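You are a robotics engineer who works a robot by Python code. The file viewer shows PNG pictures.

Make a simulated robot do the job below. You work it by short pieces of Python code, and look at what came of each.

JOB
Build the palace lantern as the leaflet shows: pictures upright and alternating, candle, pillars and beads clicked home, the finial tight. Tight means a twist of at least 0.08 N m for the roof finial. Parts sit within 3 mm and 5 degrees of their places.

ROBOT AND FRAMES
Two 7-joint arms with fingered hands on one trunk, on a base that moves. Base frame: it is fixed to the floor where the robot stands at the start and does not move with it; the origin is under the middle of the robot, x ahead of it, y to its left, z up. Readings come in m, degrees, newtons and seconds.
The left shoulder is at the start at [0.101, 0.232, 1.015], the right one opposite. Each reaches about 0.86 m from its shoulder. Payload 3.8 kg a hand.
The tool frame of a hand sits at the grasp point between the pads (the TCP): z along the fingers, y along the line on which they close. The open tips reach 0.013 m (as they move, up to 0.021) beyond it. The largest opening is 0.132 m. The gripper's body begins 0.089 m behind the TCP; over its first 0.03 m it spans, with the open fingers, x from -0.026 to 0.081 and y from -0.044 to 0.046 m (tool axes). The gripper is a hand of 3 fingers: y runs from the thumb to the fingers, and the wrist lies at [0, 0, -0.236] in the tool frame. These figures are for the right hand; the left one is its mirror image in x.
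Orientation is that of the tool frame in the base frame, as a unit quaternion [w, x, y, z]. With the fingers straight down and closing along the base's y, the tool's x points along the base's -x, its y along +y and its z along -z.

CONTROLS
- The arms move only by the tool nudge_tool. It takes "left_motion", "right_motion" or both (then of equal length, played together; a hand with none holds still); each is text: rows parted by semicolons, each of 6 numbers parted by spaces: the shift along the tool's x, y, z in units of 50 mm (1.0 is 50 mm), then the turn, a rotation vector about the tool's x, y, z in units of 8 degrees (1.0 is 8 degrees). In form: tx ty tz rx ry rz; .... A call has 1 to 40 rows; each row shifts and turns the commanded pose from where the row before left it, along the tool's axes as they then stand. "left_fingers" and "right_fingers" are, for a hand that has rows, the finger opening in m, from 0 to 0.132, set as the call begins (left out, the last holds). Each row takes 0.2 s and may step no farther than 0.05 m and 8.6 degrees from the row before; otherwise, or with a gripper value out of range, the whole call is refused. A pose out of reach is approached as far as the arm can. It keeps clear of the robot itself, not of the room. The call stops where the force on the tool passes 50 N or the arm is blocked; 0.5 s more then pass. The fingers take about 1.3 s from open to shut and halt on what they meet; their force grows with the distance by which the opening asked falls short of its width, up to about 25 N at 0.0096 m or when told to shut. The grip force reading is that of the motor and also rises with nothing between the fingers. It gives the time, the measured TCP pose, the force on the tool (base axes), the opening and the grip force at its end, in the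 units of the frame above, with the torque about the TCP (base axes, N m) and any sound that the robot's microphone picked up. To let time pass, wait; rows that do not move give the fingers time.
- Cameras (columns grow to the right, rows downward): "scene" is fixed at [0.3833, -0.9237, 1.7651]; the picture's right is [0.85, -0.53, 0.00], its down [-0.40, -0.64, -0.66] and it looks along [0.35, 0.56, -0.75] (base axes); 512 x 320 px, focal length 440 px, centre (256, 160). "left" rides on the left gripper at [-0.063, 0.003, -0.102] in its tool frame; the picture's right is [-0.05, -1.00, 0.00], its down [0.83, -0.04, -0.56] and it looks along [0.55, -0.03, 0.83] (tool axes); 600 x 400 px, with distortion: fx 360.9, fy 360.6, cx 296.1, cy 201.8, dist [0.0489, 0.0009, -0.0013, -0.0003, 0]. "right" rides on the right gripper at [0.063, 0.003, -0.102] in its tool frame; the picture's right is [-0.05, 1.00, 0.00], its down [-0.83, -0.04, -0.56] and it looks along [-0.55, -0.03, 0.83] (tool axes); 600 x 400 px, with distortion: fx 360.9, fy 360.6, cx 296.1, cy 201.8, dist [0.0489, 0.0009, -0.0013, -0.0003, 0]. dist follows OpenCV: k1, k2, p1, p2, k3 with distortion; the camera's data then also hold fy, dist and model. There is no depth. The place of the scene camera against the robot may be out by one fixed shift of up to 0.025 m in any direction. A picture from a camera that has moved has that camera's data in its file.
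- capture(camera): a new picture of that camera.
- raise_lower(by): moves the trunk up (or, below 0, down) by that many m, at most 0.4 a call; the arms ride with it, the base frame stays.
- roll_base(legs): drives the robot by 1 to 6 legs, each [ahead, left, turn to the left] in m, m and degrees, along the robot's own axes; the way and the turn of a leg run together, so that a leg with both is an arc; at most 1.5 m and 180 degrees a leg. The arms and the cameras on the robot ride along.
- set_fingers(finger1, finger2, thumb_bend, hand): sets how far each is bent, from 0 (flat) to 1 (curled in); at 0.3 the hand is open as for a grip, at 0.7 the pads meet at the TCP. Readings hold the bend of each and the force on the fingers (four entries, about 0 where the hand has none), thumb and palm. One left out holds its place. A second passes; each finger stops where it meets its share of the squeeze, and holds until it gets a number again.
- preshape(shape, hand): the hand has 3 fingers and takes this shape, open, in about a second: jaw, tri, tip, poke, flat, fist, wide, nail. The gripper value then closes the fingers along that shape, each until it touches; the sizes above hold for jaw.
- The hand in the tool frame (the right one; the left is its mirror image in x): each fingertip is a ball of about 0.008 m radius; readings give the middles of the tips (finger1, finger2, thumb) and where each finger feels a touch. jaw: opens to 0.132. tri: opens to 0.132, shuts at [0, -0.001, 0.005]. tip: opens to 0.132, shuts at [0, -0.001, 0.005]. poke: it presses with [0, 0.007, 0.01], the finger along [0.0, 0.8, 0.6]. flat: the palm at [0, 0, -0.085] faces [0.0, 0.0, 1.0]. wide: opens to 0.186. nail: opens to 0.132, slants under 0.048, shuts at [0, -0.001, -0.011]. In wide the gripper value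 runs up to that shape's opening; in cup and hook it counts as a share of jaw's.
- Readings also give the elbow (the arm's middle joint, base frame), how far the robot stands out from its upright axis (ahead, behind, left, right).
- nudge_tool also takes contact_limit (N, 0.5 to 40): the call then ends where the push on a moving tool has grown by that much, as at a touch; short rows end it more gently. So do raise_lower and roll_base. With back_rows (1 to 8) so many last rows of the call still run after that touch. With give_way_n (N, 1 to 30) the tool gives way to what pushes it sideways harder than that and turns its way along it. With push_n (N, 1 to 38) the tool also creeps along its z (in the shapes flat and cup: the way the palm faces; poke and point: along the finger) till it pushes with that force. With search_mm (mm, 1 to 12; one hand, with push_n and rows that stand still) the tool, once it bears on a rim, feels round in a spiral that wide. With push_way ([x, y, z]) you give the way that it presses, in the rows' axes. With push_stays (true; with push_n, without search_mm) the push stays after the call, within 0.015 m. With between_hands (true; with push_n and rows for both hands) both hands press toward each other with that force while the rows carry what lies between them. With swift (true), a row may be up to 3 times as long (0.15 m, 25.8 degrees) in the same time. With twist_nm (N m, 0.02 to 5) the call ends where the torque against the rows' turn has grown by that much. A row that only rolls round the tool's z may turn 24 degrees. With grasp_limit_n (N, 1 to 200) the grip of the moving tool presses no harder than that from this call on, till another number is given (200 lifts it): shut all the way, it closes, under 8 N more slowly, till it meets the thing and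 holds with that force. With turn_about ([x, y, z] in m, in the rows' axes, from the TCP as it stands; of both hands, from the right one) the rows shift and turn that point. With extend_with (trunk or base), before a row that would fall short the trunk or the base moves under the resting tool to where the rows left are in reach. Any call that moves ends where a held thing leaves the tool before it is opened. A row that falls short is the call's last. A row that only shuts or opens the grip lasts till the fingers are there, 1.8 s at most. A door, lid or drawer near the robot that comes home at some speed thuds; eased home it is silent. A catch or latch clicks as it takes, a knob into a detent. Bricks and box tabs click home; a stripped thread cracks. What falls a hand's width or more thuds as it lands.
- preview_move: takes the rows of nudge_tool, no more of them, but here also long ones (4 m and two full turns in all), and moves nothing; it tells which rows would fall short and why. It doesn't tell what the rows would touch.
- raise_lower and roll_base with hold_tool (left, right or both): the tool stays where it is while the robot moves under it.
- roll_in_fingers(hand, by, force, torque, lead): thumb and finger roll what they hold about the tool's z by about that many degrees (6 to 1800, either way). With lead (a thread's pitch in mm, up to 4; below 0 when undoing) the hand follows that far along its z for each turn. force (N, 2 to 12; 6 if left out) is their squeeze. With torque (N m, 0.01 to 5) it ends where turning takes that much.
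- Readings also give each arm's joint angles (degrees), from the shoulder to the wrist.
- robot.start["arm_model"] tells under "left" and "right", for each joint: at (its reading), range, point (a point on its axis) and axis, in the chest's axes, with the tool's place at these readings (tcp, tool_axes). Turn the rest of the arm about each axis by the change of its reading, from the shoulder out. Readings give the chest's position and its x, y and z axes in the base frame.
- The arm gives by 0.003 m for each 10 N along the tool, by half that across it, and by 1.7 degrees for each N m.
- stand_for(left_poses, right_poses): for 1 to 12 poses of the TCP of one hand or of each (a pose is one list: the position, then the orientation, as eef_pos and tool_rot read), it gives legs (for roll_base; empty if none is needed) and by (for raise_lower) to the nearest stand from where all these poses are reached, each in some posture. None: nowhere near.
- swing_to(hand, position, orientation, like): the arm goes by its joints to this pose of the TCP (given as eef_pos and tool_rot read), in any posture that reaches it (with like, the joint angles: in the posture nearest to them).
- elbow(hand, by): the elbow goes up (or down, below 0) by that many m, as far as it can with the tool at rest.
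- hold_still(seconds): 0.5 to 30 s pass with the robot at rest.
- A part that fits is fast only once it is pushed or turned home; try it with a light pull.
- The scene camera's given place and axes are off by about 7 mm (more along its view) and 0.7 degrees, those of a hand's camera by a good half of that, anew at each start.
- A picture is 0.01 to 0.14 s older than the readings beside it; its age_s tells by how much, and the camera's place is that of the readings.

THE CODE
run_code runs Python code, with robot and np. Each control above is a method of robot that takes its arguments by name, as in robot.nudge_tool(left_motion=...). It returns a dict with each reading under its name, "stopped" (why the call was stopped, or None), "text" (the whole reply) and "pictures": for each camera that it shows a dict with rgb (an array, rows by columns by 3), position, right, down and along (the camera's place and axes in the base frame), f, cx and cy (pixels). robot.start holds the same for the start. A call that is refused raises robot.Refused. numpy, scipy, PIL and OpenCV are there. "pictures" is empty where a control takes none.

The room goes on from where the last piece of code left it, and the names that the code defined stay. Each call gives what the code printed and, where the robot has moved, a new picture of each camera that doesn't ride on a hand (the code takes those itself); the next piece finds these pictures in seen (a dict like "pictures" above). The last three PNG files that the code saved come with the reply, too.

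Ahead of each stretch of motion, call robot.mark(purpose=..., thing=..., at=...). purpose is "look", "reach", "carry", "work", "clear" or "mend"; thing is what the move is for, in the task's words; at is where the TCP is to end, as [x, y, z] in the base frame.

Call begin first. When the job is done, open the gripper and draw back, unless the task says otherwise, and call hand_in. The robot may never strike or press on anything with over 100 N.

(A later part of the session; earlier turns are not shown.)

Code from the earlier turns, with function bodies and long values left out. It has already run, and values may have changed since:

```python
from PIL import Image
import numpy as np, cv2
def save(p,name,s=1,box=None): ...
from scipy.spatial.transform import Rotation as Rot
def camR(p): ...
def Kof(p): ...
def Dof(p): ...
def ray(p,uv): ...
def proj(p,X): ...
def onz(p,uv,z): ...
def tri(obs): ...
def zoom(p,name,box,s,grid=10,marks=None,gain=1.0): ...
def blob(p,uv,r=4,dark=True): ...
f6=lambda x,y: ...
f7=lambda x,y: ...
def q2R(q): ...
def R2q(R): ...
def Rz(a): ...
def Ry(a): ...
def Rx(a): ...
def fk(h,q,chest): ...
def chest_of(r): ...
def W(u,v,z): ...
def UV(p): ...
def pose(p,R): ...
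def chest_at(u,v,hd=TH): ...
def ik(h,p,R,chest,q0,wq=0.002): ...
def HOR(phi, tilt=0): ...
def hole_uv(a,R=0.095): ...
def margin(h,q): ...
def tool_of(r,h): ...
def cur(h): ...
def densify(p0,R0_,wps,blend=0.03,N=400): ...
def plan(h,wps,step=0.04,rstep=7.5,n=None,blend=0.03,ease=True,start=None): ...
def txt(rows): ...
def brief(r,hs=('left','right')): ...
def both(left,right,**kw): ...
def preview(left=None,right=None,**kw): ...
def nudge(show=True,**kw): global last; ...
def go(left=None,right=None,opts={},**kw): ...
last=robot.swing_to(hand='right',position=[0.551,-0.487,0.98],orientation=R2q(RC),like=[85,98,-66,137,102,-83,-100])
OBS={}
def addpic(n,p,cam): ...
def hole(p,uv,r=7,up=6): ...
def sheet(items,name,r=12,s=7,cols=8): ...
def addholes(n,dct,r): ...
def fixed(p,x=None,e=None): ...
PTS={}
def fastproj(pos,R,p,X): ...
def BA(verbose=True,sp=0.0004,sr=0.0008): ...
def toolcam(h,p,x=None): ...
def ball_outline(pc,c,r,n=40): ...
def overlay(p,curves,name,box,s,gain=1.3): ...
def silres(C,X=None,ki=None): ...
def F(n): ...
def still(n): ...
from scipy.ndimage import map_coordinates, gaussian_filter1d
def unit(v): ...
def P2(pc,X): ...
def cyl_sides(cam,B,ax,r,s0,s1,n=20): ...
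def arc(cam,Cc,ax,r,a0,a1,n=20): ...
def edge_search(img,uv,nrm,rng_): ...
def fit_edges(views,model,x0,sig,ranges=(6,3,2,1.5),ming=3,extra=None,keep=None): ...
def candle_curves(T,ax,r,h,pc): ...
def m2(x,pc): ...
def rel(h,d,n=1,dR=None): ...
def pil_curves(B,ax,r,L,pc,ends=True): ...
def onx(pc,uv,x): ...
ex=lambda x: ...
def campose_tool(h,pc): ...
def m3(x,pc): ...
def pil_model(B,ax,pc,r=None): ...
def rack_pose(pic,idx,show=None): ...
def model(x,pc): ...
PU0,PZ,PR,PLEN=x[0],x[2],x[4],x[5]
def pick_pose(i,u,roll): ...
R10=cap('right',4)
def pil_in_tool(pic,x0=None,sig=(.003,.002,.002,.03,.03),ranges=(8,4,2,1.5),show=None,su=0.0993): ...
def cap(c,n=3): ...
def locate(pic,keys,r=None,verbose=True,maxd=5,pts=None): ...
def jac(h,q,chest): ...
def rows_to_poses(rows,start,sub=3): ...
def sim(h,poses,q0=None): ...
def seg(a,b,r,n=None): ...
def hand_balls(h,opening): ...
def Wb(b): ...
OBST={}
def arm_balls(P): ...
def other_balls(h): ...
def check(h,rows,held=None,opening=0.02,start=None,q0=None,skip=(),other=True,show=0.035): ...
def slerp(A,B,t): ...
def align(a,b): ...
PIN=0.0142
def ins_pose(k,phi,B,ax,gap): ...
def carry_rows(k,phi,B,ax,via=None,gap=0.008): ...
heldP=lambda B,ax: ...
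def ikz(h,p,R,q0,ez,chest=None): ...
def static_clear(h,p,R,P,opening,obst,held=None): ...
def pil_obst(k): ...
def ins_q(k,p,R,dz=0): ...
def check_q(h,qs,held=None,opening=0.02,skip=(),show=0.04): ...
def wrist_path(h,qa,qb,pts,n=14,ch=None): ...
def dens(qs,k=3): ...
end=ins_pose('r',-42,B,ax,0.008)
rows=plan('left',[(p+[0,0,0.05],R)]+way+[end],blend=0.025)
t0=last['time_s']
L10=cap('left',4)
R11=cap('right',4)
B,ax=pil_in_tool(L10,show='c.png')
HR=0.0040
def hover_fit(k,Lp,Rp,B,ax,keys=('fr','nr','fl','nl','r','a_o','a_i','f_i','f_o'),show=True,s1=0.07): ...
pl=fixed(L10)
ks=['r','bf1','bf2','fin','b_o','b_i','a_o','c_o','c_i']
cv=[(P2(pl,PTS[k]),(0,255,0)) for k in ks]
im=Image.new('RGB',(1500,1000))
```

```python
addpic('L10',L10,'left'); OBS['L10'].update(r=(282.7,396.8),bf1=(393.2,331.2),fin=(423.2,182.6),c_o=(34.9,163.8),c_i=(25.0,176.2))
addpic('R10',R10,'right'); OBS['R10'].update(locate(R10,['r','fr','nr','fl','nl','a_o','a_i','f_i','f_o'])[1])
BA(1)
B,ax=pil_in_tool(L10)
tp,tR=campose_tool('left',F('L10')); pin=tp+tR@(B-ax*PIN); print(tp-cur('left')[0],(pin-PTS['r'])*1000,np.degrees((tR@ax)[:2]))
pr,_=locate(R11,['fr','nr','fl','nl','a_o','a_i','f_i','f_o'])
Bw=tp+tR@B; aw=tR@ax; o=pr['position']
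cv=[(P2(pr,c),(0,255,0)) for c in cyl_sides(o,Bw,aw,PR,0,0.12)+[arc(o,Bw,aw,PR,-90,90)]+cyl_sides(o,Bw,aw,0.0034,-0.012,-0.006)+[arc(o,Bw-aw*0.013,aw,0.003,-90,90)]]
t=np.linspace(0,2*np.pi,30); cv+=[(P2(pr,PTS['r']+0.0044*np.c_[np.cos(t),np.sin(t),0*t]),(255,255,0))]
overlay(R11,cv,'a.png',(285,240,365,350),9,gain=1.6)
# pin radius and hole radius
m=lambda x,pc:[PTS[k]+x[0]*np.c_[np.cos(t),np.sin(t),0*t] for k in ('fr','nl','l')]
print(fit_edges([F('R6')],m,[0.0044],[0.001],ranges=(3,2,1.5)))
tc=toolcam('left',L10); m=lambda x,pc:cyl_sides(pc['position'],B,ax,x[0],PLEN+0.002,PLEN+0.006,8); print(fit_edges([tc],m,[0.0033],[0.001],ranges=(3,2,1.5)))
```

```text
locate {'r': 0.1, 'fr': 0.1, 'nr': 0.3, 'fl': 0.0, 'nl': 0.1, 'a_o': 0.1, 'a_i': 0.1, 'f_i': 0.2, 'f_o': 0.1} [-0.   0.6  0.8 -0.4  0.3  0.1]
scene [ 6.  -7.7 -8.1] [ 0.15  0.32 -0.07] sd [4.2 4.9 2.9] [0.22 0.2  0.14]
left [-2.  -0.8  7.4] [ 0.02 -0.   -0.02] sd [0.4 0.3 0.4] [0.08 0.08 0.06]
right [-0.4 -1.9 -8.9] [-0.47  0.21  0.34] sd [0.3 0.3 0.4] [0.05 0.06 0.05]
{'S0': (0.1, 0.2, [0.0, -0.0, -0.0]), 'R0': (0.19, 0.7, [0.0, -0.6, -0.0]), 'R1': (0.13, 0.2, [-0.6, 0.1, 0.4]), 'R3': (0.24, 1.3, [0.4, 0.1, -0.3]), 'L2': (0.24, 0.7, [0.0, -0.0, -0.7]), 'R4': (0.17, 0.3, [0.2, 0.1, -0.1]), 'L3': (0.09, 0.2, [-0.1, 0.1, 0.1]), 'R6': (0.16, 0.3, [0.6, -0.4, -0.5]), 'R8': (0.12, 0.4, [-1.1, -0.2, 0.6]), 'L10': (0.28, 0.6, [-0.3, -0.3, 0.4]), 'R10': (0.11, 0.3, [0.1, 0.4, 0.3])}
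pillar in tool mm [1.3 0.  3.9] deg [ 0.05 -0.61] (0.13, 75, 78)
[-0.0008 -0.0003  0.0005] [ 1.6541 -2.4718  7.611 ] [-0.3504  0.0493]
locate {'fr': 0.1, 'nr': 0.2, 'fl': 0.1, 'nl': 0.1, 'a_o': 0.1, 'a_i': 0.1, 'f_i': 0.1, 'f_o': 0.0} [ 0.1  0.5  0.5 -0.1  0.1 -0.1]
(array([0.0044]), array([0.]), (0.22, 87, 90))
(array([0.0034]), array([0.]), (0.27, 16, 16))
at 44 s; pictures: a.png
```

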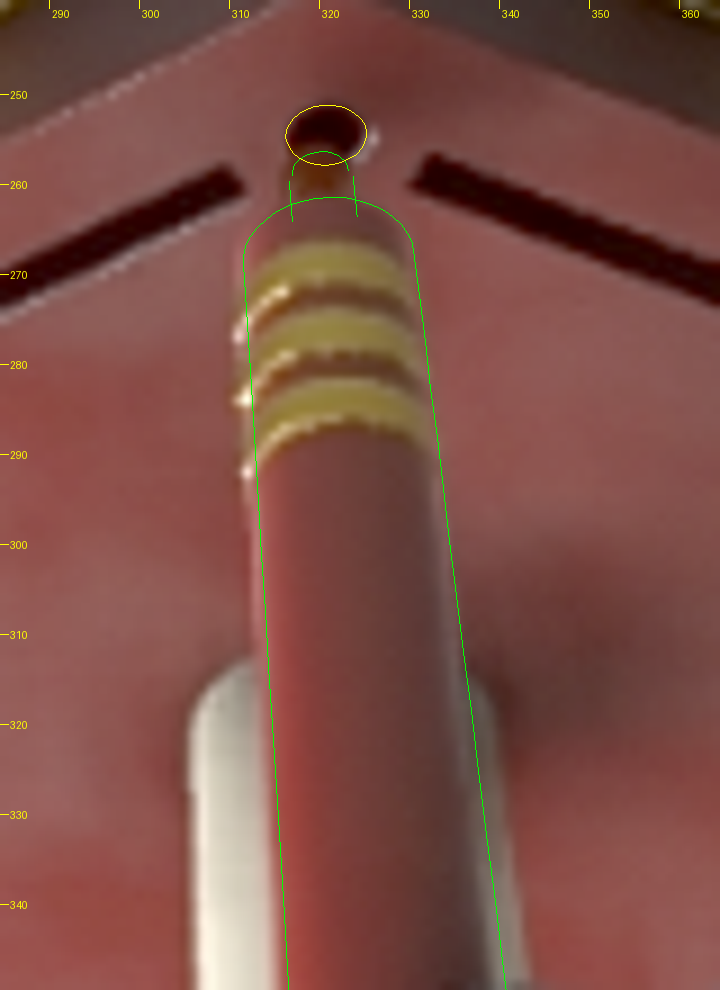

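```python
HR=0.0044
def move_rel(h,d,dR=None,n=2,about=None):
    """rows for a small world shift d of the point about (tool coords) and a world turn dR (matrix)"""
    p,R=cur(h); R2=R if dR is None else dR@R; a=np.zeros(3) if about is None else about
    return plan(h,[(p+np.array(d)+R@a-R2@a,R2)],n=n,ease=False)
up=np.array([0,0,1.])
nudge(left_motion=txt(move_rel('left',[-0.002,0.0025,-0.005],align(tR@ax,up),about=B-ax*PIN)))
robot.mark(purpose='work',thing='pillar',at=(cur('left')[0]-[0,0,0.017]).tolist())
t0=last['time_s']
nudge(left_motion=still(3),push_n=12,search_mm=3,push_way=[1,0,0]); print(last['time_s']-t0,last['left_finger forces'])
L11=cap('left'); B2,ax2=pil_in_tool(L11); tp,tR=campose_tool('left',fixed(L11)); print((tp+tR@B2-PTS['r'])*1000,np.degrees((tR@ax2)[:2]))
R12=cap('right'); zoom(R12,'a.png',(270,230,380,400),5,gain=1.4)
```

```text
left p [ 0.5497 -0.2552  0.941 ] uv [ 0.4846 -0.3639] F [-0.2, -1.1, -1.0] T [0.0, -0.01, 0.03] open 0.0119 g 25.6 q [  -4   -2  -35  132 -159   30 -121] elb [ 0.059 -0.081  0.837]
  >> left joints allow a turn about the tool's z of: [50.0, 0.0]
STOPPED stopped in row 3 (left hand): it sank and bears again, or is held from two sides; the commanded pose is now the measured one
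left p [ 0.5484 -0.2547  0.9238] uv [ 0.4835 -0.3632] F [0.5, 0.1, 1.0] T [0.06, 0.02, -0.01] open 0.0119 g 25.1 q [  -4    1  -35  129 -157   24 -122] elb [ 0.054 -0.065  0.838]
  >> left joints allow a turn about the tool's z of: [60.0, -10.0] | the left tool went since the first touch: [-0.0019, 0.0003, -0.0008] | heard: snap | stopped in row 3 (left hand): it sank and bears again, or is held from two sides; the commanded pose is now the measured one
2.5 [10.9, 11.7, 0.1, 0.0, 23.1, 0.1]
pillar in tool mm [ 1.2 -0.   4. ] deg [0.1  0.28] (0.12, 74, 77)
[-1.0103  1.1473  1.9555] [-0.4908  0.303 ]
at 48 s; pictures: scene, a.png
```

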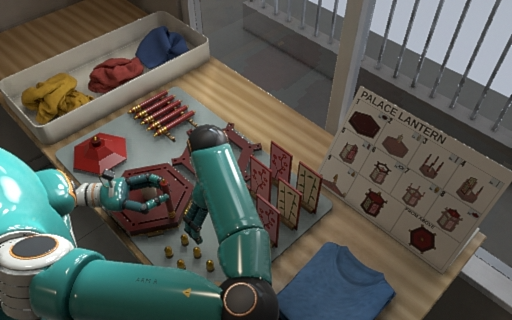

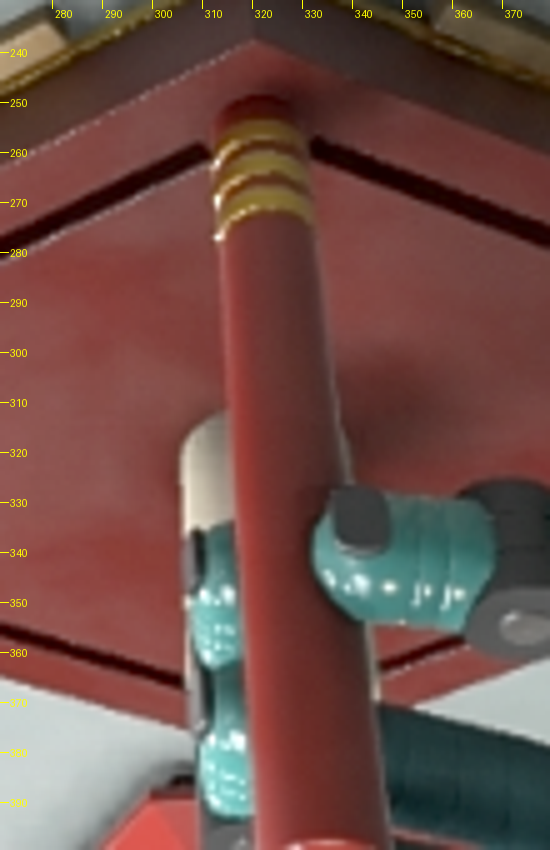

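```python
robot.mark(purpose='clear',thing='pillar',at=(cur('left')[0]).tolist())
nudge(left_motion=still(1),left_fingers=0.036)
OBST['Pr']=pil_obst('r')
def back_rows(i,u=0.741,roll=20,lift=0.05,mid_dz=0.03):
    p,R=cur('left'); gp,gR=pick_pose(i,u,roll); pre=gp-gR[:,2]*0.03
    w0=p-R[:,2]*0.03+[0,0,0.012]; w1=p-R[:,2]*0.06+[0,0,lift]; w3=gp-gR[:,2]*0.075
    mid=0.5*w1+0.5*w3; mid[2]=max(w1[2],mid[2]+mid_dz)
    return plan('left',[(w0,R),(w1,slerp(R,gR,0.08)),(mid,slerp(R,gR,0.55)),(w3,gR),(pre,gR)],blend=0.022),gp,gR
rows,gp,gR=back_rows(1)
ps,q=check('left',rows,opening=0.036); print(robot.preview_move(left_motion=txt(rows+[np.array([0,0,0.6,0,0,0])]))['text'])
```

```text
left p [ 0.5479 -0.2562  0.9232] uv [ 0.4827 -0.3645] F [0.1, -0.8, 0.1] T [0.02, -0.04, 0.0] open 0.0348 g 0.0 q [  -4    1  -35  129 -157   24 -122] elb [ 0.054 -0.065  0.838]
  >> left joints allow a turn about the tool's z of: [60.0, -10.0]
18 rows; clear mm: {'hand-candle': (10, 1), 'hand-Pr': (8, 1), 'hand-table': (27, 18)} | q [ 117.   20. -147.   47.  -41.   65.  -61.] elb [ 0.489 -0.094  1.205] ikerr 403.0
left hand would fall short: row 2, 3, 4, 5, 6, 7, 8, 9, 10, 11, 12, 13, 14, 15, 16, 17, 19 (row 2: the arm would meet the robot's body; short by 0.028 m and 3.0 degrees; another posture of the arm reaches the last pose; with extend_with the robot looks for a place from which the rows are in reach)
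left fingertips at the last pose, as now bent (base frame): [[0.747, 0.105, 0.816], [0.724, 0.1, 0.816], [0.746, 0.054, 0.8]]
at 49 s; pictures: scene
```

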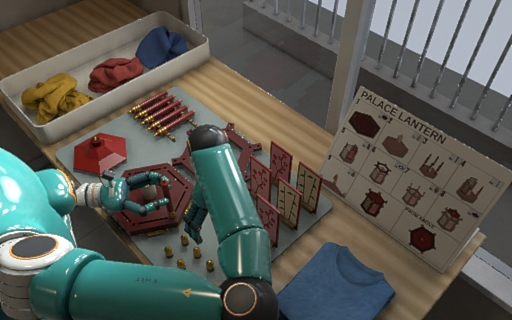

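```python
def back_rows(i,u=0.741,roll=20,dphi=-18,back=0.012,rise=0.085,mid_dz=0.0,tm=0.5):
    p,R=cur('left'); gp,gR=pick_pose(i,u,roll); pre=gp-gR[:,2]*0.03
    R1_=Rz(dphi)@R
    w0=p+[0,0,0.022]; w1=p-R1_[:,2]*back+[0,0,rise]; w3=gp-gR[:,2]*0.075
    mid=0.5*w1+0.5*w3; mid[2]=w1[2]+mid_dz
    w15=w1+unit(np.r_[(w3-w1)[:2],0])*0.025+[0,0,0.015]
    return plan('left',[(w0,R),(w1,R1_),(w15,R1_),(mid,slerp(R1_,gR,tm)),(w3,gR),(pre,gR)],blend=0.018),gp,gR
for dphi in (-15,-28):
    rows,gp,gR=back_rows(1,dphi=dphi)
    ps,q=check('left',rows,opening=0.036); print(robot.preview_move(left_motion=txt(rows+[np.array([0,0,0.6,0,0,0])]))['text'].split('\n')[0])
    print(np.array([s[0] for s in sim('left',rows_to_poses(rows,cur('left')))])[2::6].round(0))
```

```text
21 rows; clear mm: {'hand-candle': (14, 1), 'hand-Pr': (7, 1), 'hand-table': (27, 21), 'arm-table': (31, 9)} | q [  80.   20.  -32.   47. -153.  107.  -65.] elb [ 0.469 -0.047  1.044] ikerr 0.0
every row is in reach
[[  -4.   -1.  -34.  132. -157.   30. -122.]
 [  15.   16.  -30.  140. -148.   41. -101.]
 [  21.   11.  -20.  143. -149.   62.  -94.]
 [  31.    8.  -15.  143. -155.   84.  -85.]
 [  44.   15.  -15.  139. -155.   99.  -71.]
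 [  55.   21.  -16.  131. -150.  110.  -61.]
 [  62.   29.  -23.  118. -143.  112.  -52.]
 [  69.   33.  -30.  103. -138.  112.  -49.]
 [  76.   32.  -37.   82. -136.  112.  -52.]
 [  83.   22.  -34.   50. -148.  111.  -63.]
 [  80.   20.  -32.   47. -153.  107.  -65.]]
23 rows; clear mm: {'hand-candle': (14, 1), 'hand-Pr': (7, 1), 'hand-table': (27, 23)} | q [  84.   25.  -49.   47. -134.  102.  -59.] elb [ 0.477 -0.03   1.07 ] ikerr 0.0
every row is in reach
[[  -4.   -1.  -34.  132. -157.   30. -121.]
 [  16.   21.  -34.  136. -147.   32. -101.]
 [  32.   40.  -33.  134. -122.   25.  -99.]
 [  33.   37.  -24.  138. -131.   46.  -82.]
 [  41.   37.  -21.  139. -135.   65.  -68.]
 [  50.   39.  -21.  135. -133.   81.  -58.]
 [  60.   39.  -24.  128. -130.   95.  -52.]
 [  66.   40.  -29.  116. -129.  101.  -48.]
 [  73.   40.  -37.  101. -127.  105.  -47.]
 [  80.   37.  -45.   81. -127.  107.  -49.]
 [  87.   27.  -51.   51. -130.  106.  -57.]
 [  84.   25.  -49.   47. -134.  102.  -59.]]
at 49 s; pictures: scene
```

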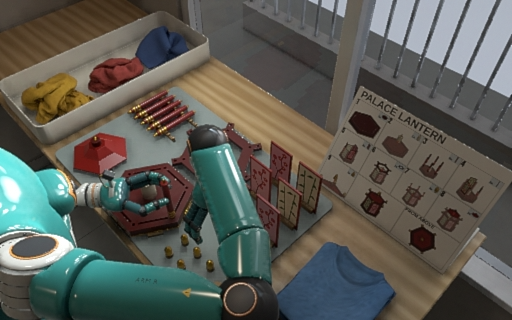

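```python
robot.mark(purpose='reach',thing='pillar',at=gp.tolist())
nudge(left_motion=txt(rows))
L12=cap('left',4); (tp,tR),x,q=rack_pose(L12,[1,2],'a.png'); print(x*1000,q); print(UV(tp),UV(cur('left')[0]))
print('to go (tool)',tR.T@(gp-tp)*1000,Rot.from_matrix(tR.T@gR).as_rotvec(degrees=True))
def pillar_check(k,pic=None,name='b.png',s1=0.135):
    pic=pic or cap('right',4); pr,_=locate(pic,[j for j in ('fr','nr','fl','nl','r','a_o','a_i','f_i','f_o') if 'P'+j not in OBST],verbose=False)
    def m(x,pc):
        Bw=PTS[k]+x[:3]; aw=unit([x[3],x[4],1]); o=pc['position']
        return cyl_sides(o,Bw,aw,PR,0.03,s1,24)+[arc(o,Bw+aw*s,aw,PR+0.0002,-50,50,8) for s in BANDS]
    x,sd,q=fit_edges([pr],m,np.zeros(5),[.0003,.0003,.002,.01,.01],ranges=(2,1.5,1.2)); print('pillar',k,(x[:3]*1000).round(1),np.degrees(x[3:]).round(2),q)
    uv=P2(pr,PTS[k])[0].astype(int); overlay(pic,[(P2(pr,c),(0,255,0)) for c in m(np.zeros(5),pr)+[arc(pr['position'],PTS[k],up,PR,-90,90),arc(pr['position'],PTS[k]+PLEN*up,up,PR,0,360)]],name,(uv[0]-45,uv[1]-15,uv[0]+45,400),7,gain=1.5)
# band edges along the pillar from the in-hand picture
tc=toolcam('left',L11); ss=np.arange(0,0.034,0.0001); w=unit(tc['position']-B2-ax2*((tc['position']-B2)@ax2))
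uv=P2(tc,B2+np.outer(ss,ax2)+w*(PR+0.0002)); g=map_coordinates(L11['rgb'][...,1].astype(float),[uv[:,1],uv[:,0]],order=1); dg=gaussian_filter1d(g,3,order=1)
from scipy.signal import find_peaks
print(ss[find_peaks(np.abs(dg),height=np.abs(dg).max()*0.25,distance=15)[0]])
```

```text
left p [0.7442 0.0656 0.8413] uv [ 0.7416 -0.0906] F [-0.6, 0.1, 0.4] T [-0.01, 0.03, 0.0] open 0.035 g 0.1 q [  87   28  -59   47 -124   99  -56] elb [ 0.482 -0.024  1.086]
  >> left joints allow a turn about the tool's z of: [120.0, -240.0]
[ 1.1474 -0.1662  1.3985  2.1537 -4.705   0.1997] (0.51, 150, 170)
[ 0.7415 -0.0905  0.8401] [ 0.7416 -0.0906  0.8413]
to go (tool) [ 0.5509  1.4306 28.7678] [ 0.1066  0.0672 -0.3164]
[0.0132 0.0223 0.0315]
at 54 s; pictures: scene, a.png
```

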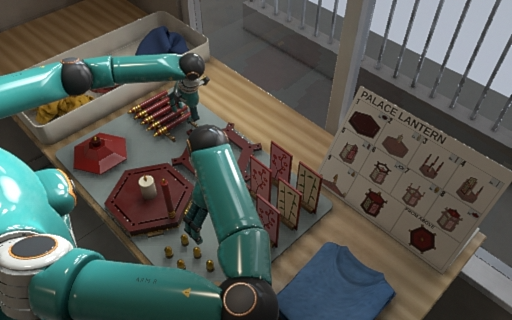

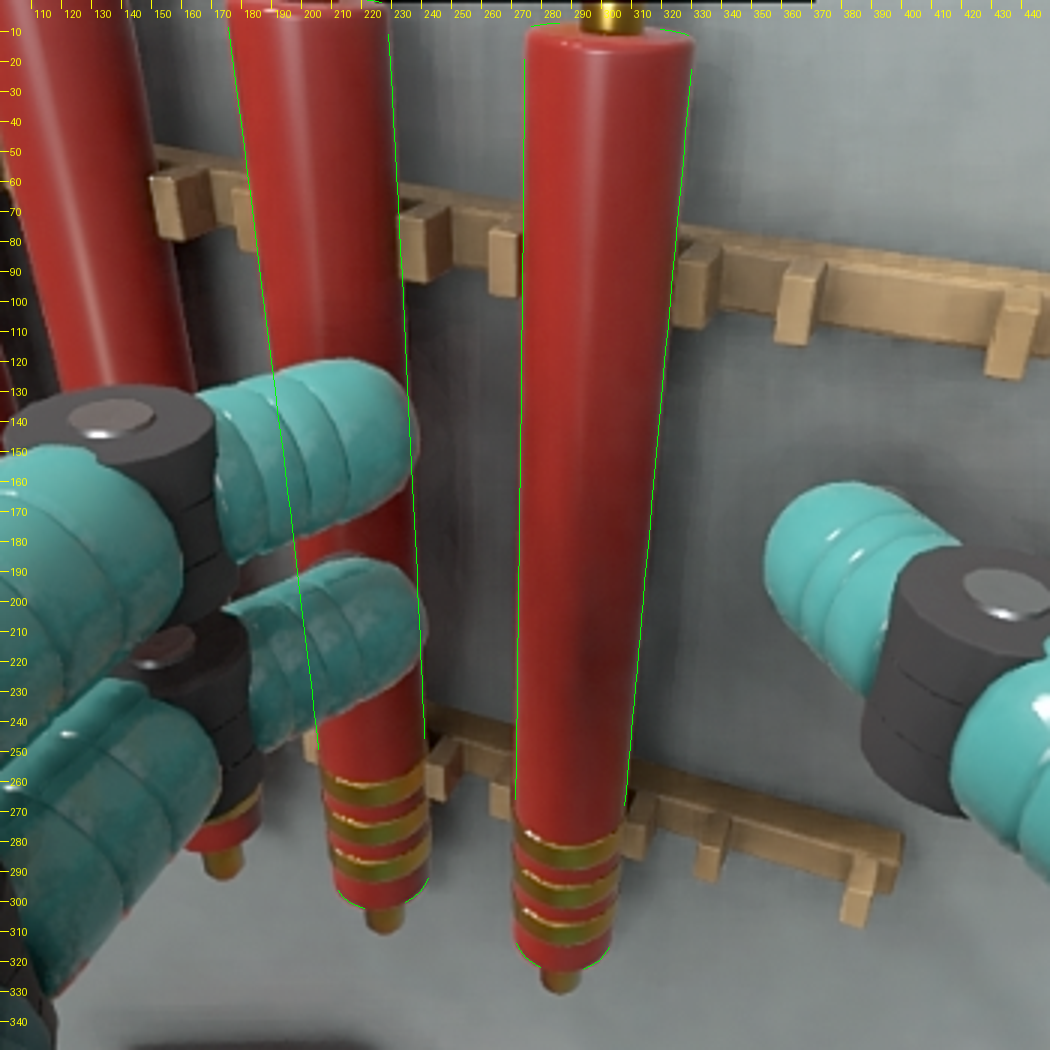

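```python
BANDS=[0.008,0.0131,0.017,0.0221,0.026,0.0311]
pillar_check('r')
def grab_pillar(i,tp,tR,gp,gR,su):
    rows=plan('left',[(gp,gR)],n=4,start=(tp,tR))
    nudge(left_motion=txt(rows),left_fingers=0.0235); print(last['left_finger forces'])
    B,ax=pil_in_tool(cap('left'),su=su)
    c=B+ax*su
    if max(last['left_finger forces'])>5 or abs(c[1])>0.0025 or abs(c[2]-0.0045)>0.0025: print('CHECK'); return None,None
    nudge(left_motion=still(1),left_fingers=0.0); print(last['left_finger forces'])
    return pil_in_tool(cap('left'),su=su,show='a.png')
SU=0.741-PU0
B,ax=grab_pillar(1,tp,tR,gp,gR,SU)
```

```text
pillar r [0.3 0.1 0.2] [-0.36  0.44] (0.35, 94, 96)
left p [0.7414 0.0778 0.8137] uv [ 0.7414 -0.078 ] F [0.1, -1.0, 1.0] T [-0.02, -0.02, -0.02] open 0.0237 g 0.1 q [  85   27  -60   45 -124   95  -57] elb [ 0.479 -0.022  1.074]
  >> left joints allow a turn about the tool's z of: [120.0, -240.0]
[0.8, 0.0, 0.0, 0.0, 0.1, 0.1]
pillar in tool mm [ 0.5 -0.9  5.1] deg [-0.16  0.02] (0.3, 76, 78)
left p [0.7418 0.0774 0.8149] uv [ 0.7417 -0.0785] F [0.3, 0.4, -0.6] T [0.0, -0.01, 0.02] open 0.0143 g 24.6 q [  85   27  -60   45 -125   95  -57] elb [ 0.479 -0.022  1.074]
  >> left joints allow a turn about the tool's z of: [120.0, -240.0]
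[11.2, 11.4, 0.0, 0.0, 22.2, 0.1]
pillar in tool mm [ 0.4 -0.1  3.6] deg [ 0.59 -0.46] (0.32, 76, 78)
at 56 s; pictures: scene, b.png, a.png
```

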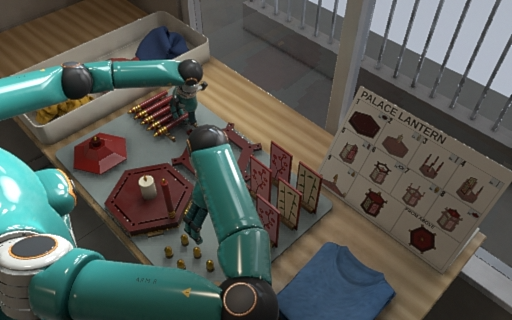

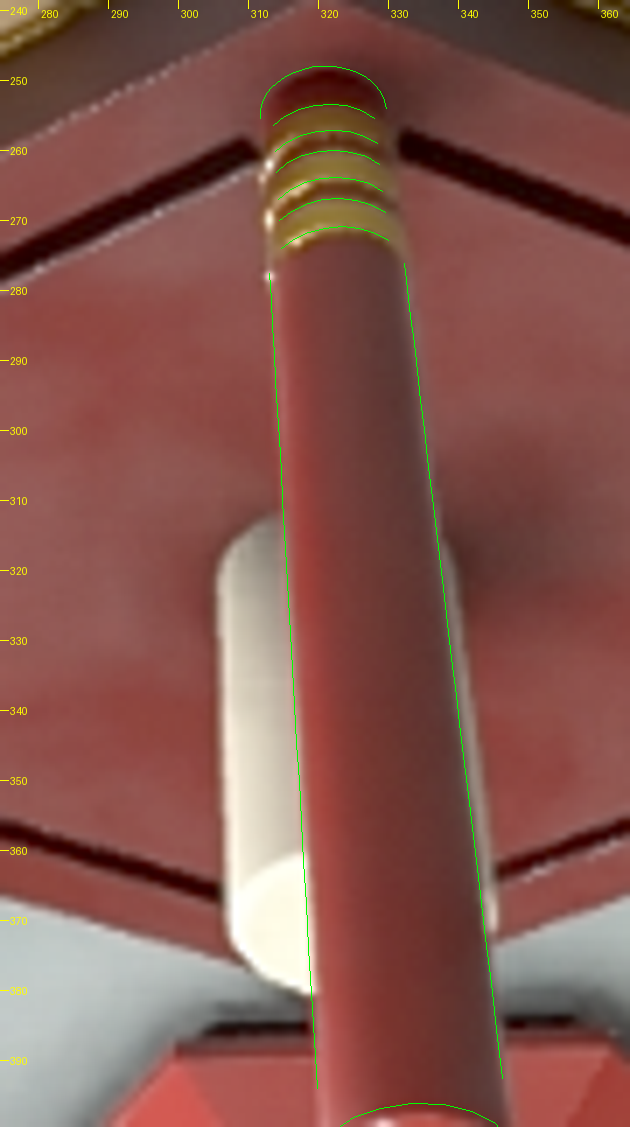

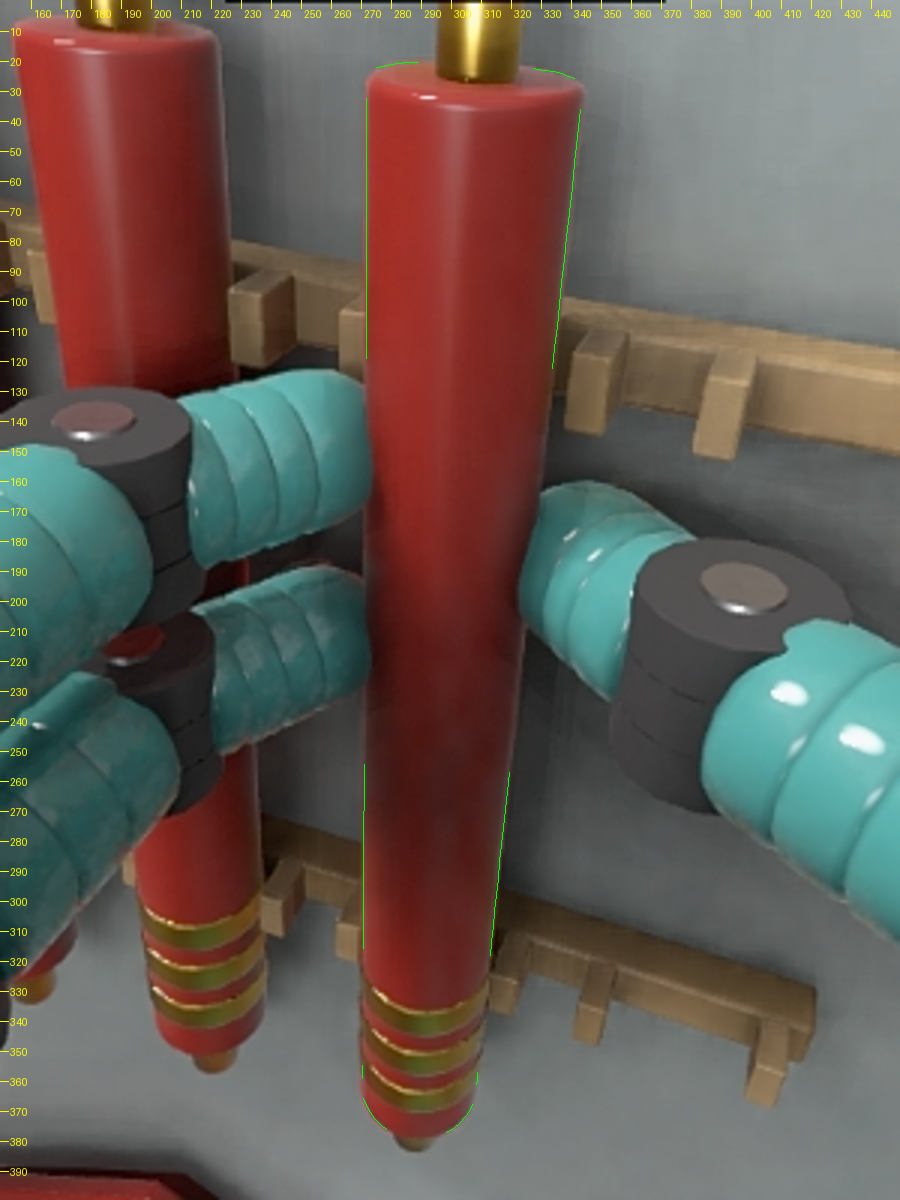

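```python
def carry_rows(k,phi,B,ax,via=None,gap=0.007,tm=0.5,dphi_mid=0,top=0.04):
    p,R=cur('left'); hp,hR=ins_pose(k,phi,B,ax,gap)
    w1=p+[0,0,0.05]; w3=hp+[0,0,top]
    mid=0.5*w1+0.5*w3+[0,0,0.055] if via is None else via
    return plan('left',[(w1,R),(mid,Rz(dphi_mid)@slerp(R,hR,tm)),(w3,hR),(hp,hR)],blend=0.025),(hp,hR)
DN=[np.array([0.021/0.05,0,0,0,0,0])]
for phi in (-55,-65,-75,-90):
    rows,end=carry_rows('fr',phi,B,ax); print(phi,end=' ')
    check('left',rows+DN,heldP(B,ax),opening=0.036); print('    ',robot.preview_move(left_motion=txt(rows+DN))['text'].split('\n')[0])
```

```text
-55 19 rows; clear mm: {'hand-candle': (-1, 19), 'hand-table': (7, 1), 'held-table': (14, 19), 'held-base': (-13, 19)} | q [  30.   39.  -41.  118. -159.    9.  -73.] elb [0.263 0.121 0.9  ] ikerr 0.0
     every row is in reach
-65 20 rows; clear mm: {'hand-candle': (6, 20), 'hand-table': (7, 1), 'arm-roof': (19, 20), 'held-table': (14, 20), 'held-base': (-13, 20)} | q [  44.   51.  -56.  113. -141.   -5.  -78.] elb [0.323 0.154 0.966] ikerr 0.0
     every row is in reach
-75 21 rows; clear mm: {'hand-candle': (12, 21), 'hand-table': (7, 1), 'arm-roof': (-2, 21), 'held-table': (14, 21), 'held-base': (-13, 21)} | q [  32.   33.  -28.  104.  -69.   35. -162.] elb [0.277 0.095 0.89 ] ikerr 0.0
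     every row is in reach
-90 22 rows; clear mm: {'hand-candle': (20, 22), 'hand-table': (7, 1), 'arm-roof': (-18, 22), 'held-table': (14, 22), 'held-base': (-13, 22)} | q [  36.   22.  -16.   91.  -70.   65. -166.] elb [0.303 0.039 0.877] ikerr 0.0
     every row is in reach
at 56 s; pictures: scene
```

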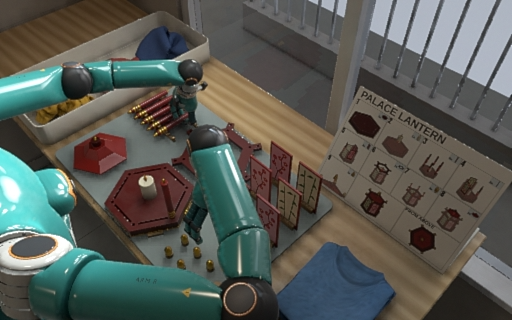

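```python
rows,end=carry_rows('fr',-68,B,ax)
check('left',rows,heldP(B,ax),opening=0.02); check('left',rows+DN,heldP(B,ax),opening=0.03)
robot.mark(purpose='carry',thing='pillar',at=(end[0]-[0,0,0.021]).tolist())
nudge(left_motion=txt(rows))
def hover_meas(k,su):
    global B,ax
    Lp=cap('left',4); Rp=cap('right',4); B,ax=pil_in_tool(Lp,su=su)
    mp,mR=cur('left'); cp,cR=campose_tool('left',fixed(Lp)); tp0=(mp+cp)/2; tR0=slerp(mR,cR,0.7); tc=toolcam('left',Lp)
    pr,_=locate(Rp,[j for j in ('fr','nr','fl','nl','r','a_o','a_i','f_i','f_o','e_o') if j!=k and 'P'+j not in OBST],verbose=False)
    tool=lambda x:(tp0+x[:3],tR0)
    def model(x,pc):
        tp,tR=tool(x)
        if pc is pr:
            Bw=tp+tR@B; aw=tR@ax; o=pc['position']
            return cyl_sides(o,Bw,aw,PR+0.0002,0.008,0.031,8)+cyl_sides(o,Bw,aw,PR,0.033,0.06,8)+[arc(o,Bw+aw*s,aw,PR+0.0002,-50,50,5) for s in (BANDS[0],BANDS[-1])]
        t=np.linspace(0,2*np.pi,30); c=PTS[k]+HR*np.c_[np.cos(t),np.sin(t),0*t]
        return [(c-tp)@tR]
    x,sd,q=fit_edges([pr,tc],model,np.zeros(3),[.0006]*3,ranges=(3,2,1.5),ming=1.5)
    tp,tR=tool(x); pin=tp+tR@(B-ax*PIN); aw=tR@ax
    print('fit',(x*1000).round(1),q,'pin-hole mm',((pin-PTS[k])*1000).round(1),'tilt deg',np.degrees(aw[:2]).round(2))
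    uv=P2(pr,PTS[k])[0].astype(int); a=overlay(Rp,[(P2(pr,c),(0,255,0)) for c in model(x,pr)]+[(P2(pr,pin),(255,255,0))],'a.png',(uv[0]-35,uv[1]-15,uv[0]+35,uv[1]+65),7,gain=1.6)
    b=overlay(Lp,[(P2(tc,c),(0,255,0)) for c in model(x,tc)]+[(P2(tc,B-ax*PIN),(255,255,0))],'a.png',(250,330,320,400),7,gain=1.6)
    im=Image.new('RGB',(1580,800)); im.paste(a,(0,0)); im.paste(b,(490,0)); im.paste(Image.fromarray(Lp['rgb']),(980,0)); im.paste(Image.fromarray(Rp['rgb']),(980,400)); im.save('a.png')
    return pin,aw
pin,aw=hover_meas('fr',SU)
check('left',DN,heldP(B,ax),opening=0.03)
```

```text
19 rows; clear mm: {'hand-candle': (24, 19), 'hand-table': (10, 1), 'arm-roof': (33, 19), 'held-table': (15, 1), 'held-base': (7, 19)} | q [  52.   56.  -63.  114. -127.   -9.  -86.] elb [0.349 0.163 1.005] ikerr 0.0
20 rows; clear mm: {'hand-candle': (8, 20), 'hand-table': (8, 1), 'arm-roof': (17, 20), 'held-table': (14, 20), 'held-base': (-13, 20)} | q [  52.   55.  -66.  111. -129.  -12.  -86.] elb [0.35  0.159 1.001] ikerr 0.0
left p [ 0.6252 -0.1887  0.9378] uv [ 0.5723 -0.3146] F [-0.3, -0.5, -0.3] T [0.02, -0.01, -0.03] open 0.0143 g 24.5 q [  52   56  -63  114 -128   -9  -86] elb [0.348 0.163 1.004]
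  >> left joints allow a turn about the tool's z of: [120.0, -280.0]
pillar in tool mm [ 0.2 -0.1  2.4] deg [ 0.51 -1.27] (0.1, 75, 78)
fit [ 0.4  0.1 -0.3] (0.27, 61, 71) pin-hole mm [1.3 0.4 6. ] tilt deg [-0.88  0.59]
1 rows; clear mm: {'hand-candle': (7, 1), 'arm-roof': (15, 1), 'held-table': (13, 1), 'held-base': (-14, 1)} | q [  52.   55.  -66.  111. -129.  -12.  -86.] elb [0.35  0.159 1.   ] ikerr 0.0
at 61 s; pictures: scene, a.png
```

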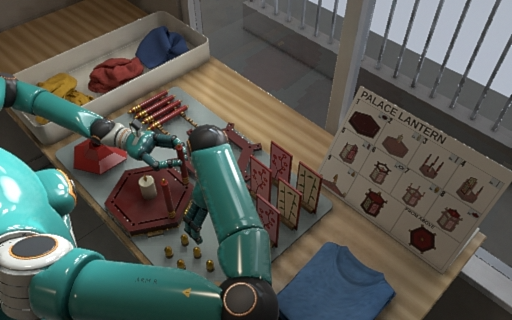

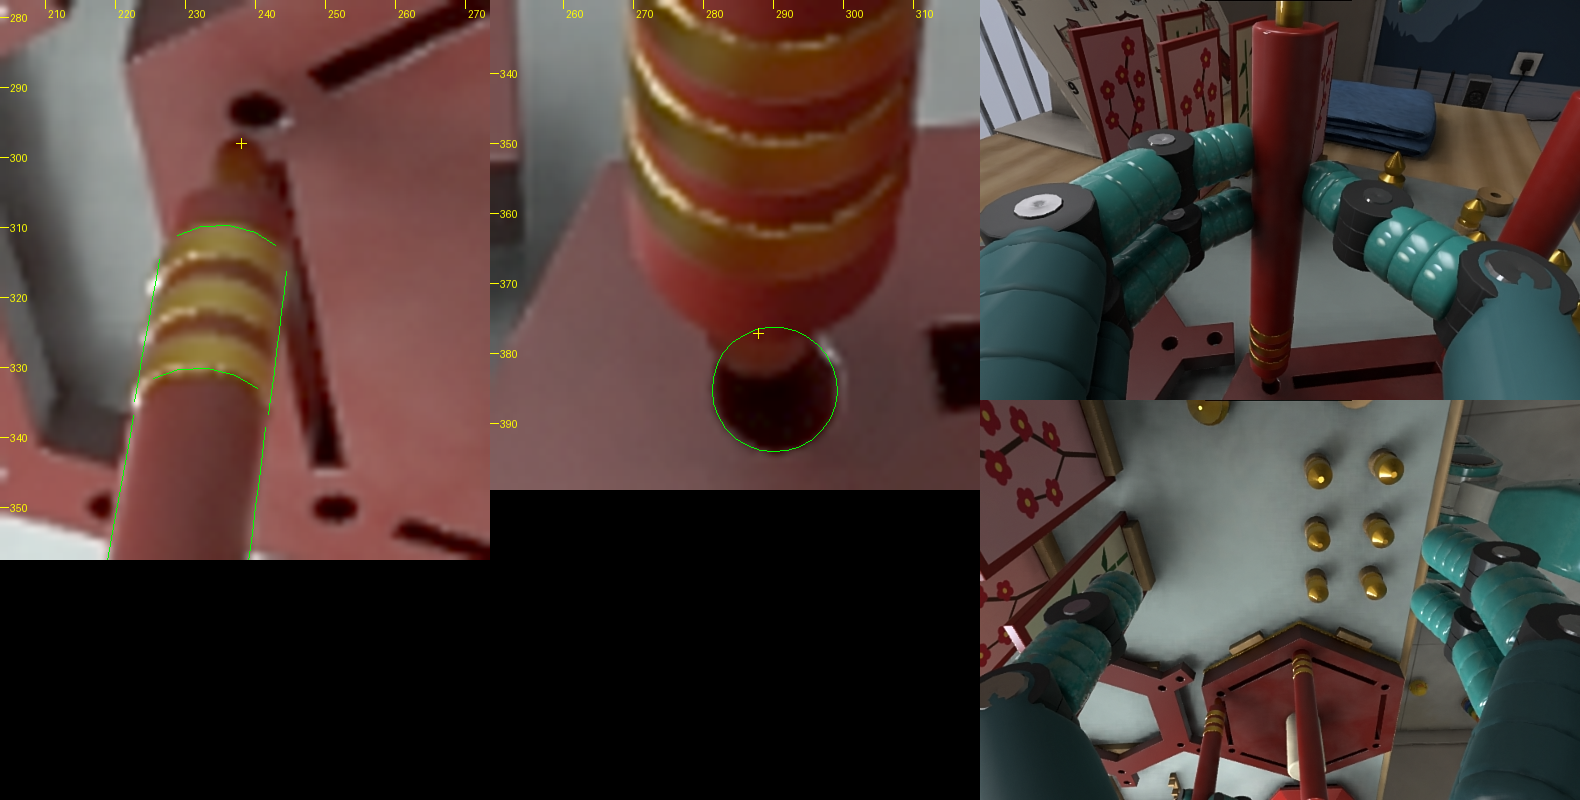

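```python
def press_pillar(k,pin,aw,su,opening=0.032):
    d=PTS[k]+[0,0,0.0015]-pin
    nudge(left_motion=txt(move_rel('left',d,align(aw,up),about=B-ax*PIN)),show=False)
    robot.mark(purpose='work',thing='pillar',at=(cur('left')[0]-[0,0,0.016]).tolist())
    r=nudge(left_motion=still(3),push_n=12,search_mm=3,push_way=[1,0,0])
    Lp=cap('left'); B2,ax2=pil_in_tool(Lp,su=su); tp,tR=campose_tool('left',fixed(Lp)); print('foot mm',((tp+tR@B2-PTS[k])*1000).round(1),'tilt',np.degrees((tR@ax2)[:2]).round(2))
    if 'snap' not in r['text'].split('heard')[-1][:20] or 'pop' in r['text']: print('NO SNAP'); return False
    robot.mark(purpose='clear',thing='pillar',at=(cur('left')[0]).tolist())
    nudge(left_motion=still(1),left_fingers=opening); OBST['P'+k]=pil_obst(k); return True
press_pillar('fr',pin,aw,SU)
def back2(i,u=0.741,roll=20,dphi_mid=0,tm=0.5,lift=0.055,bk=0.05,mid_dz=0.03):
    p,R=cur('left'); gp,gR=pick_pose(i,u,roll); pre=gp-gR[:,2]*0.03
    w0=p-R[:,2]*0.022+[0,0,0.022]; w1=p-R[:,2]*bk+[0,0,lift]; w3=gp-gR[:,2]*0.075
    mid=0.5*w1+0.5*w3; mid[2]=max(w1[2]-0.01,mid[2]+mid_dz)
    return plan('left',[(w0,R),(w1,slerp(R,gR,0.1)),(mid,Rz(dphi_mid)@slerp(R,gR,tm)),(w3,gR),(pre,gR)],blend=0.02),gp,gR
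for dm in (0,-10,10):
    rows,gp,gR=back2(2,dphi_mid=dm); check('left',rows,opening=0.032); print('    ',robot.preview_move(left_motion=txt(rows+[np.array([0,0,0.6,0,0,0])]))['text'].split('\n')[0])
```

```text
STOPPED stopped in row 3 (left hand): it sank and bears again, or is held from two sides; the commanded pose is now the measured one
left p [ 0.6263 -0.1879  0.9179] uv [ 0.5735 -0.314 ] F [-2.3, 1.3, 2.0] T [0.0, 0.06, 0.01] open 0.0144 g 25.0 q [  53   55  -66  111 -129  -12  -86] elb [0.351 0.157 1.001]
  >> left joints allow a turn about the tool's z of: [110.0, -280.0] | the left tool went since the first touch: [-0.0004, 0.0009, -0.0008] | heard: snap | stopped in row 3 (left hand): it sank and bears again, or is held from two sides; the commanded pose is now the measured one
pillar in tool mm [ 0.1 -0.   2.2] deg [ 0.75 -0.83] (0.1, 72, 76)
foot mm [ 0.2 -0.5 -0.1] tilt [-0.29  0.6 ]
left p [ 0.6267 -0.1882  0.9175] uv [ 0.5739 -0.3144] F [-0.1, 0.2, -0.2] T [0.02, 0.01, 0.02] open 0.0331 g 0.0 q [  53   55  -66  111 -129  -12  -86] elb [0.351 0.157 1.001]
  >> left joints allow a turn about the tool's z of: [110.0, -280.0]
19 rows; clear mm: {'hand-candle': (10, 1), 'hand-Pfr': (5, 1), 'hand-table': (27, 19), 'arm-roof': (18, 1)} | q [  85.   32.  -57.   50. -125.   99.  -58.] elb [0.476 0.003 1.082] ikerr 0.0
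     every row is in reach
19 rows; clear mm: {'hand-candle': (10, 1), 'hand-Pfr': (5, 1), 'hand-table': (27, 19), 'arm-roof': (18, 1)} | q [  87.   33.  -62.   50. -120.   97.  -57.] elb [0.478 0.005 1.091] ikerr 0.0
     every row is in reach
19 rows; clear mm: {'hand-candle': (10, 1), 'hand-Pfr': (5, 1), 'hand-table': (27, 19), 'arm-roof': (18, 1)} | q [  83.   31.  -52.   50. -130.  101.  -60.] elb [ 0.474 -0.     1.073] ikerr 0.0
     every row is in reach
at 65 s; pictures: scene
```

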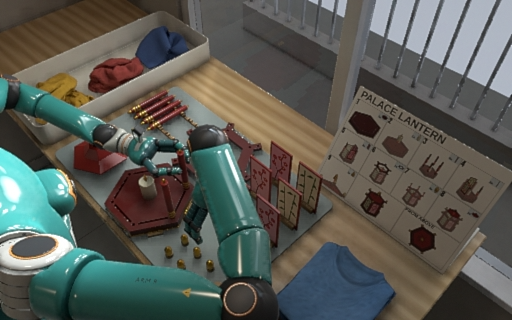

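```python
def fetch_pillar(i,rows,gp,gR):
    robot.mark(purpose='reach',thing='pillar',at=gp.tolist())
    r=nudge(left_motion=txt(rows))
    if 'heard' in r['text'] or r['stopped']: print('LOOK'); return None,None
    Lp=cap('left',4); (tp,tR),x,q=rack_pose(Lp,[j for j in (i,i+1) if j<6]); print((x*1000).round(1),q,'to go',(tR.T@(gp-tp)*1000).round(1))
    tp=0.7*tp+0.3*cur('left')[0]; tR=slerp(tR,cur('left')[1],0.5)
    return grab_pillar(i,tp,tR,gp,gR,SU)
rows,gp,gR=back2(2,dphi_mid=-10)
B,ax=fetch_pillar(2,rows,gp,gR)
pillar_check('fr')
for phi in (-70,-80,-90):
    rows,end=carry_rows('nr',phi,B,ax,via=W(0.53,-0.15,1.0),tm=0.65); print(phi,end=' ')
    check('left',rows+DN,heldP(B,ax),opening=0.032); print('    ',robot.preview_move(left_motion=txt(rows+DN))['text'].split('\n')[0])
```

```text
left p [0.7353 0.1008 0.8407] uv [ 0.7402 -0.0543] F [-0.2, -0.5, -0.4] T [0.03, 0.01, 0.01] open 0.0329 g 0.1 q [  86   33  -62   50 -121   98  -57] elb [0.477 0.006 1.088]
  >> left joints allow a turn about the tool's z of: [110.0, -240.0]
[  1.9  -1.6   0.5   0.2 -12.8  -7.9] (0.41, 139, 162) to go [-1.   0.4 28.6]
left p [0.7331 0.1128 0.8148] uv [ 0.7405 -0.0421] F [0.1, 0.7, 0.5] T [0.01, 0.03, 0.01] open 0.0241 g 0.0 q [  84   33  -62   50 -122   94  -57] elb [0.472 0.01  1.081]
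  >> left joints allow a turn about the tool's z of: [110.0, -240.0]
[0.0, 0.0, 0.0, 0.0, 0.0, 0.0]
pillar in tool mm [-0.  -1.5  4.9] deg [-0.15  0.37] (0.33, 76, 78)
left p [0.7331 0.1126 0.8149] uv [ 0.7405 -0.0423] F [0.0, 0.2, -1.2] T [-0.01, -0.02, 0.01] open 0.0145 g 25.1 q [  84   33  -62   50 -122   94  -57] elb [0.472 0.01  1.081]
  >> left joints allow a turn about the tool's z of: [110.0, -240.0]
[10.6, 11.1, 0.1, 0.0, 21.6, 0.1]
pillar in tool mm [-0.3  0.1  3.4] deg [-0.06 -0.91] (0.24, 74, 78)
pillar fr [-0.1  0.   0.4] [-0.11  0.43] (0.37, 79, 82)
-70 21 rows; clear mm: {'hand-table': (8, 1), 'held-table': (14, 21), 'held-base': (-13, 21)} | q [ -12.  -17.   -4.  135. -109.   83. -163.] elb [ 0.031 -0.147  0.861] ikerr 39.9
     left hand would fall short: row 13, 14, 15, 16, 17, 18 (row 13: joint 4 at its end (1 is at the shoulder); short by 0.019 m and 4.0 degrees; another posture of the arm reaches the last pose; with extend_with the robot looks for a place from which the rows are in reach)
-80 21 rows; clear mm: {'hand-candle': (29, 21), 'hand-table': (8, 1), 'held-table': (14, 21), 'held-base': (-13, 21)} | q [  14.   44.  -36.  131.  -78.   26. -158.] elb [0.178 0.155 0.902] ikerr 1.1
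     every row is in reach
-90 22 rows; clear mm: {'hand-candle': (20, 22), 'hand-table': (8, 1), 'held-table': (14, 22), 'held-base': (-13, 22)} | q [  16.   38.  -29.  125.  -71.   44. -161.] elb [0.189 0.129 0.883] ikerr 0.0
     every row is in reach
at 72 s; pictures: scene, a.png, b.png
```

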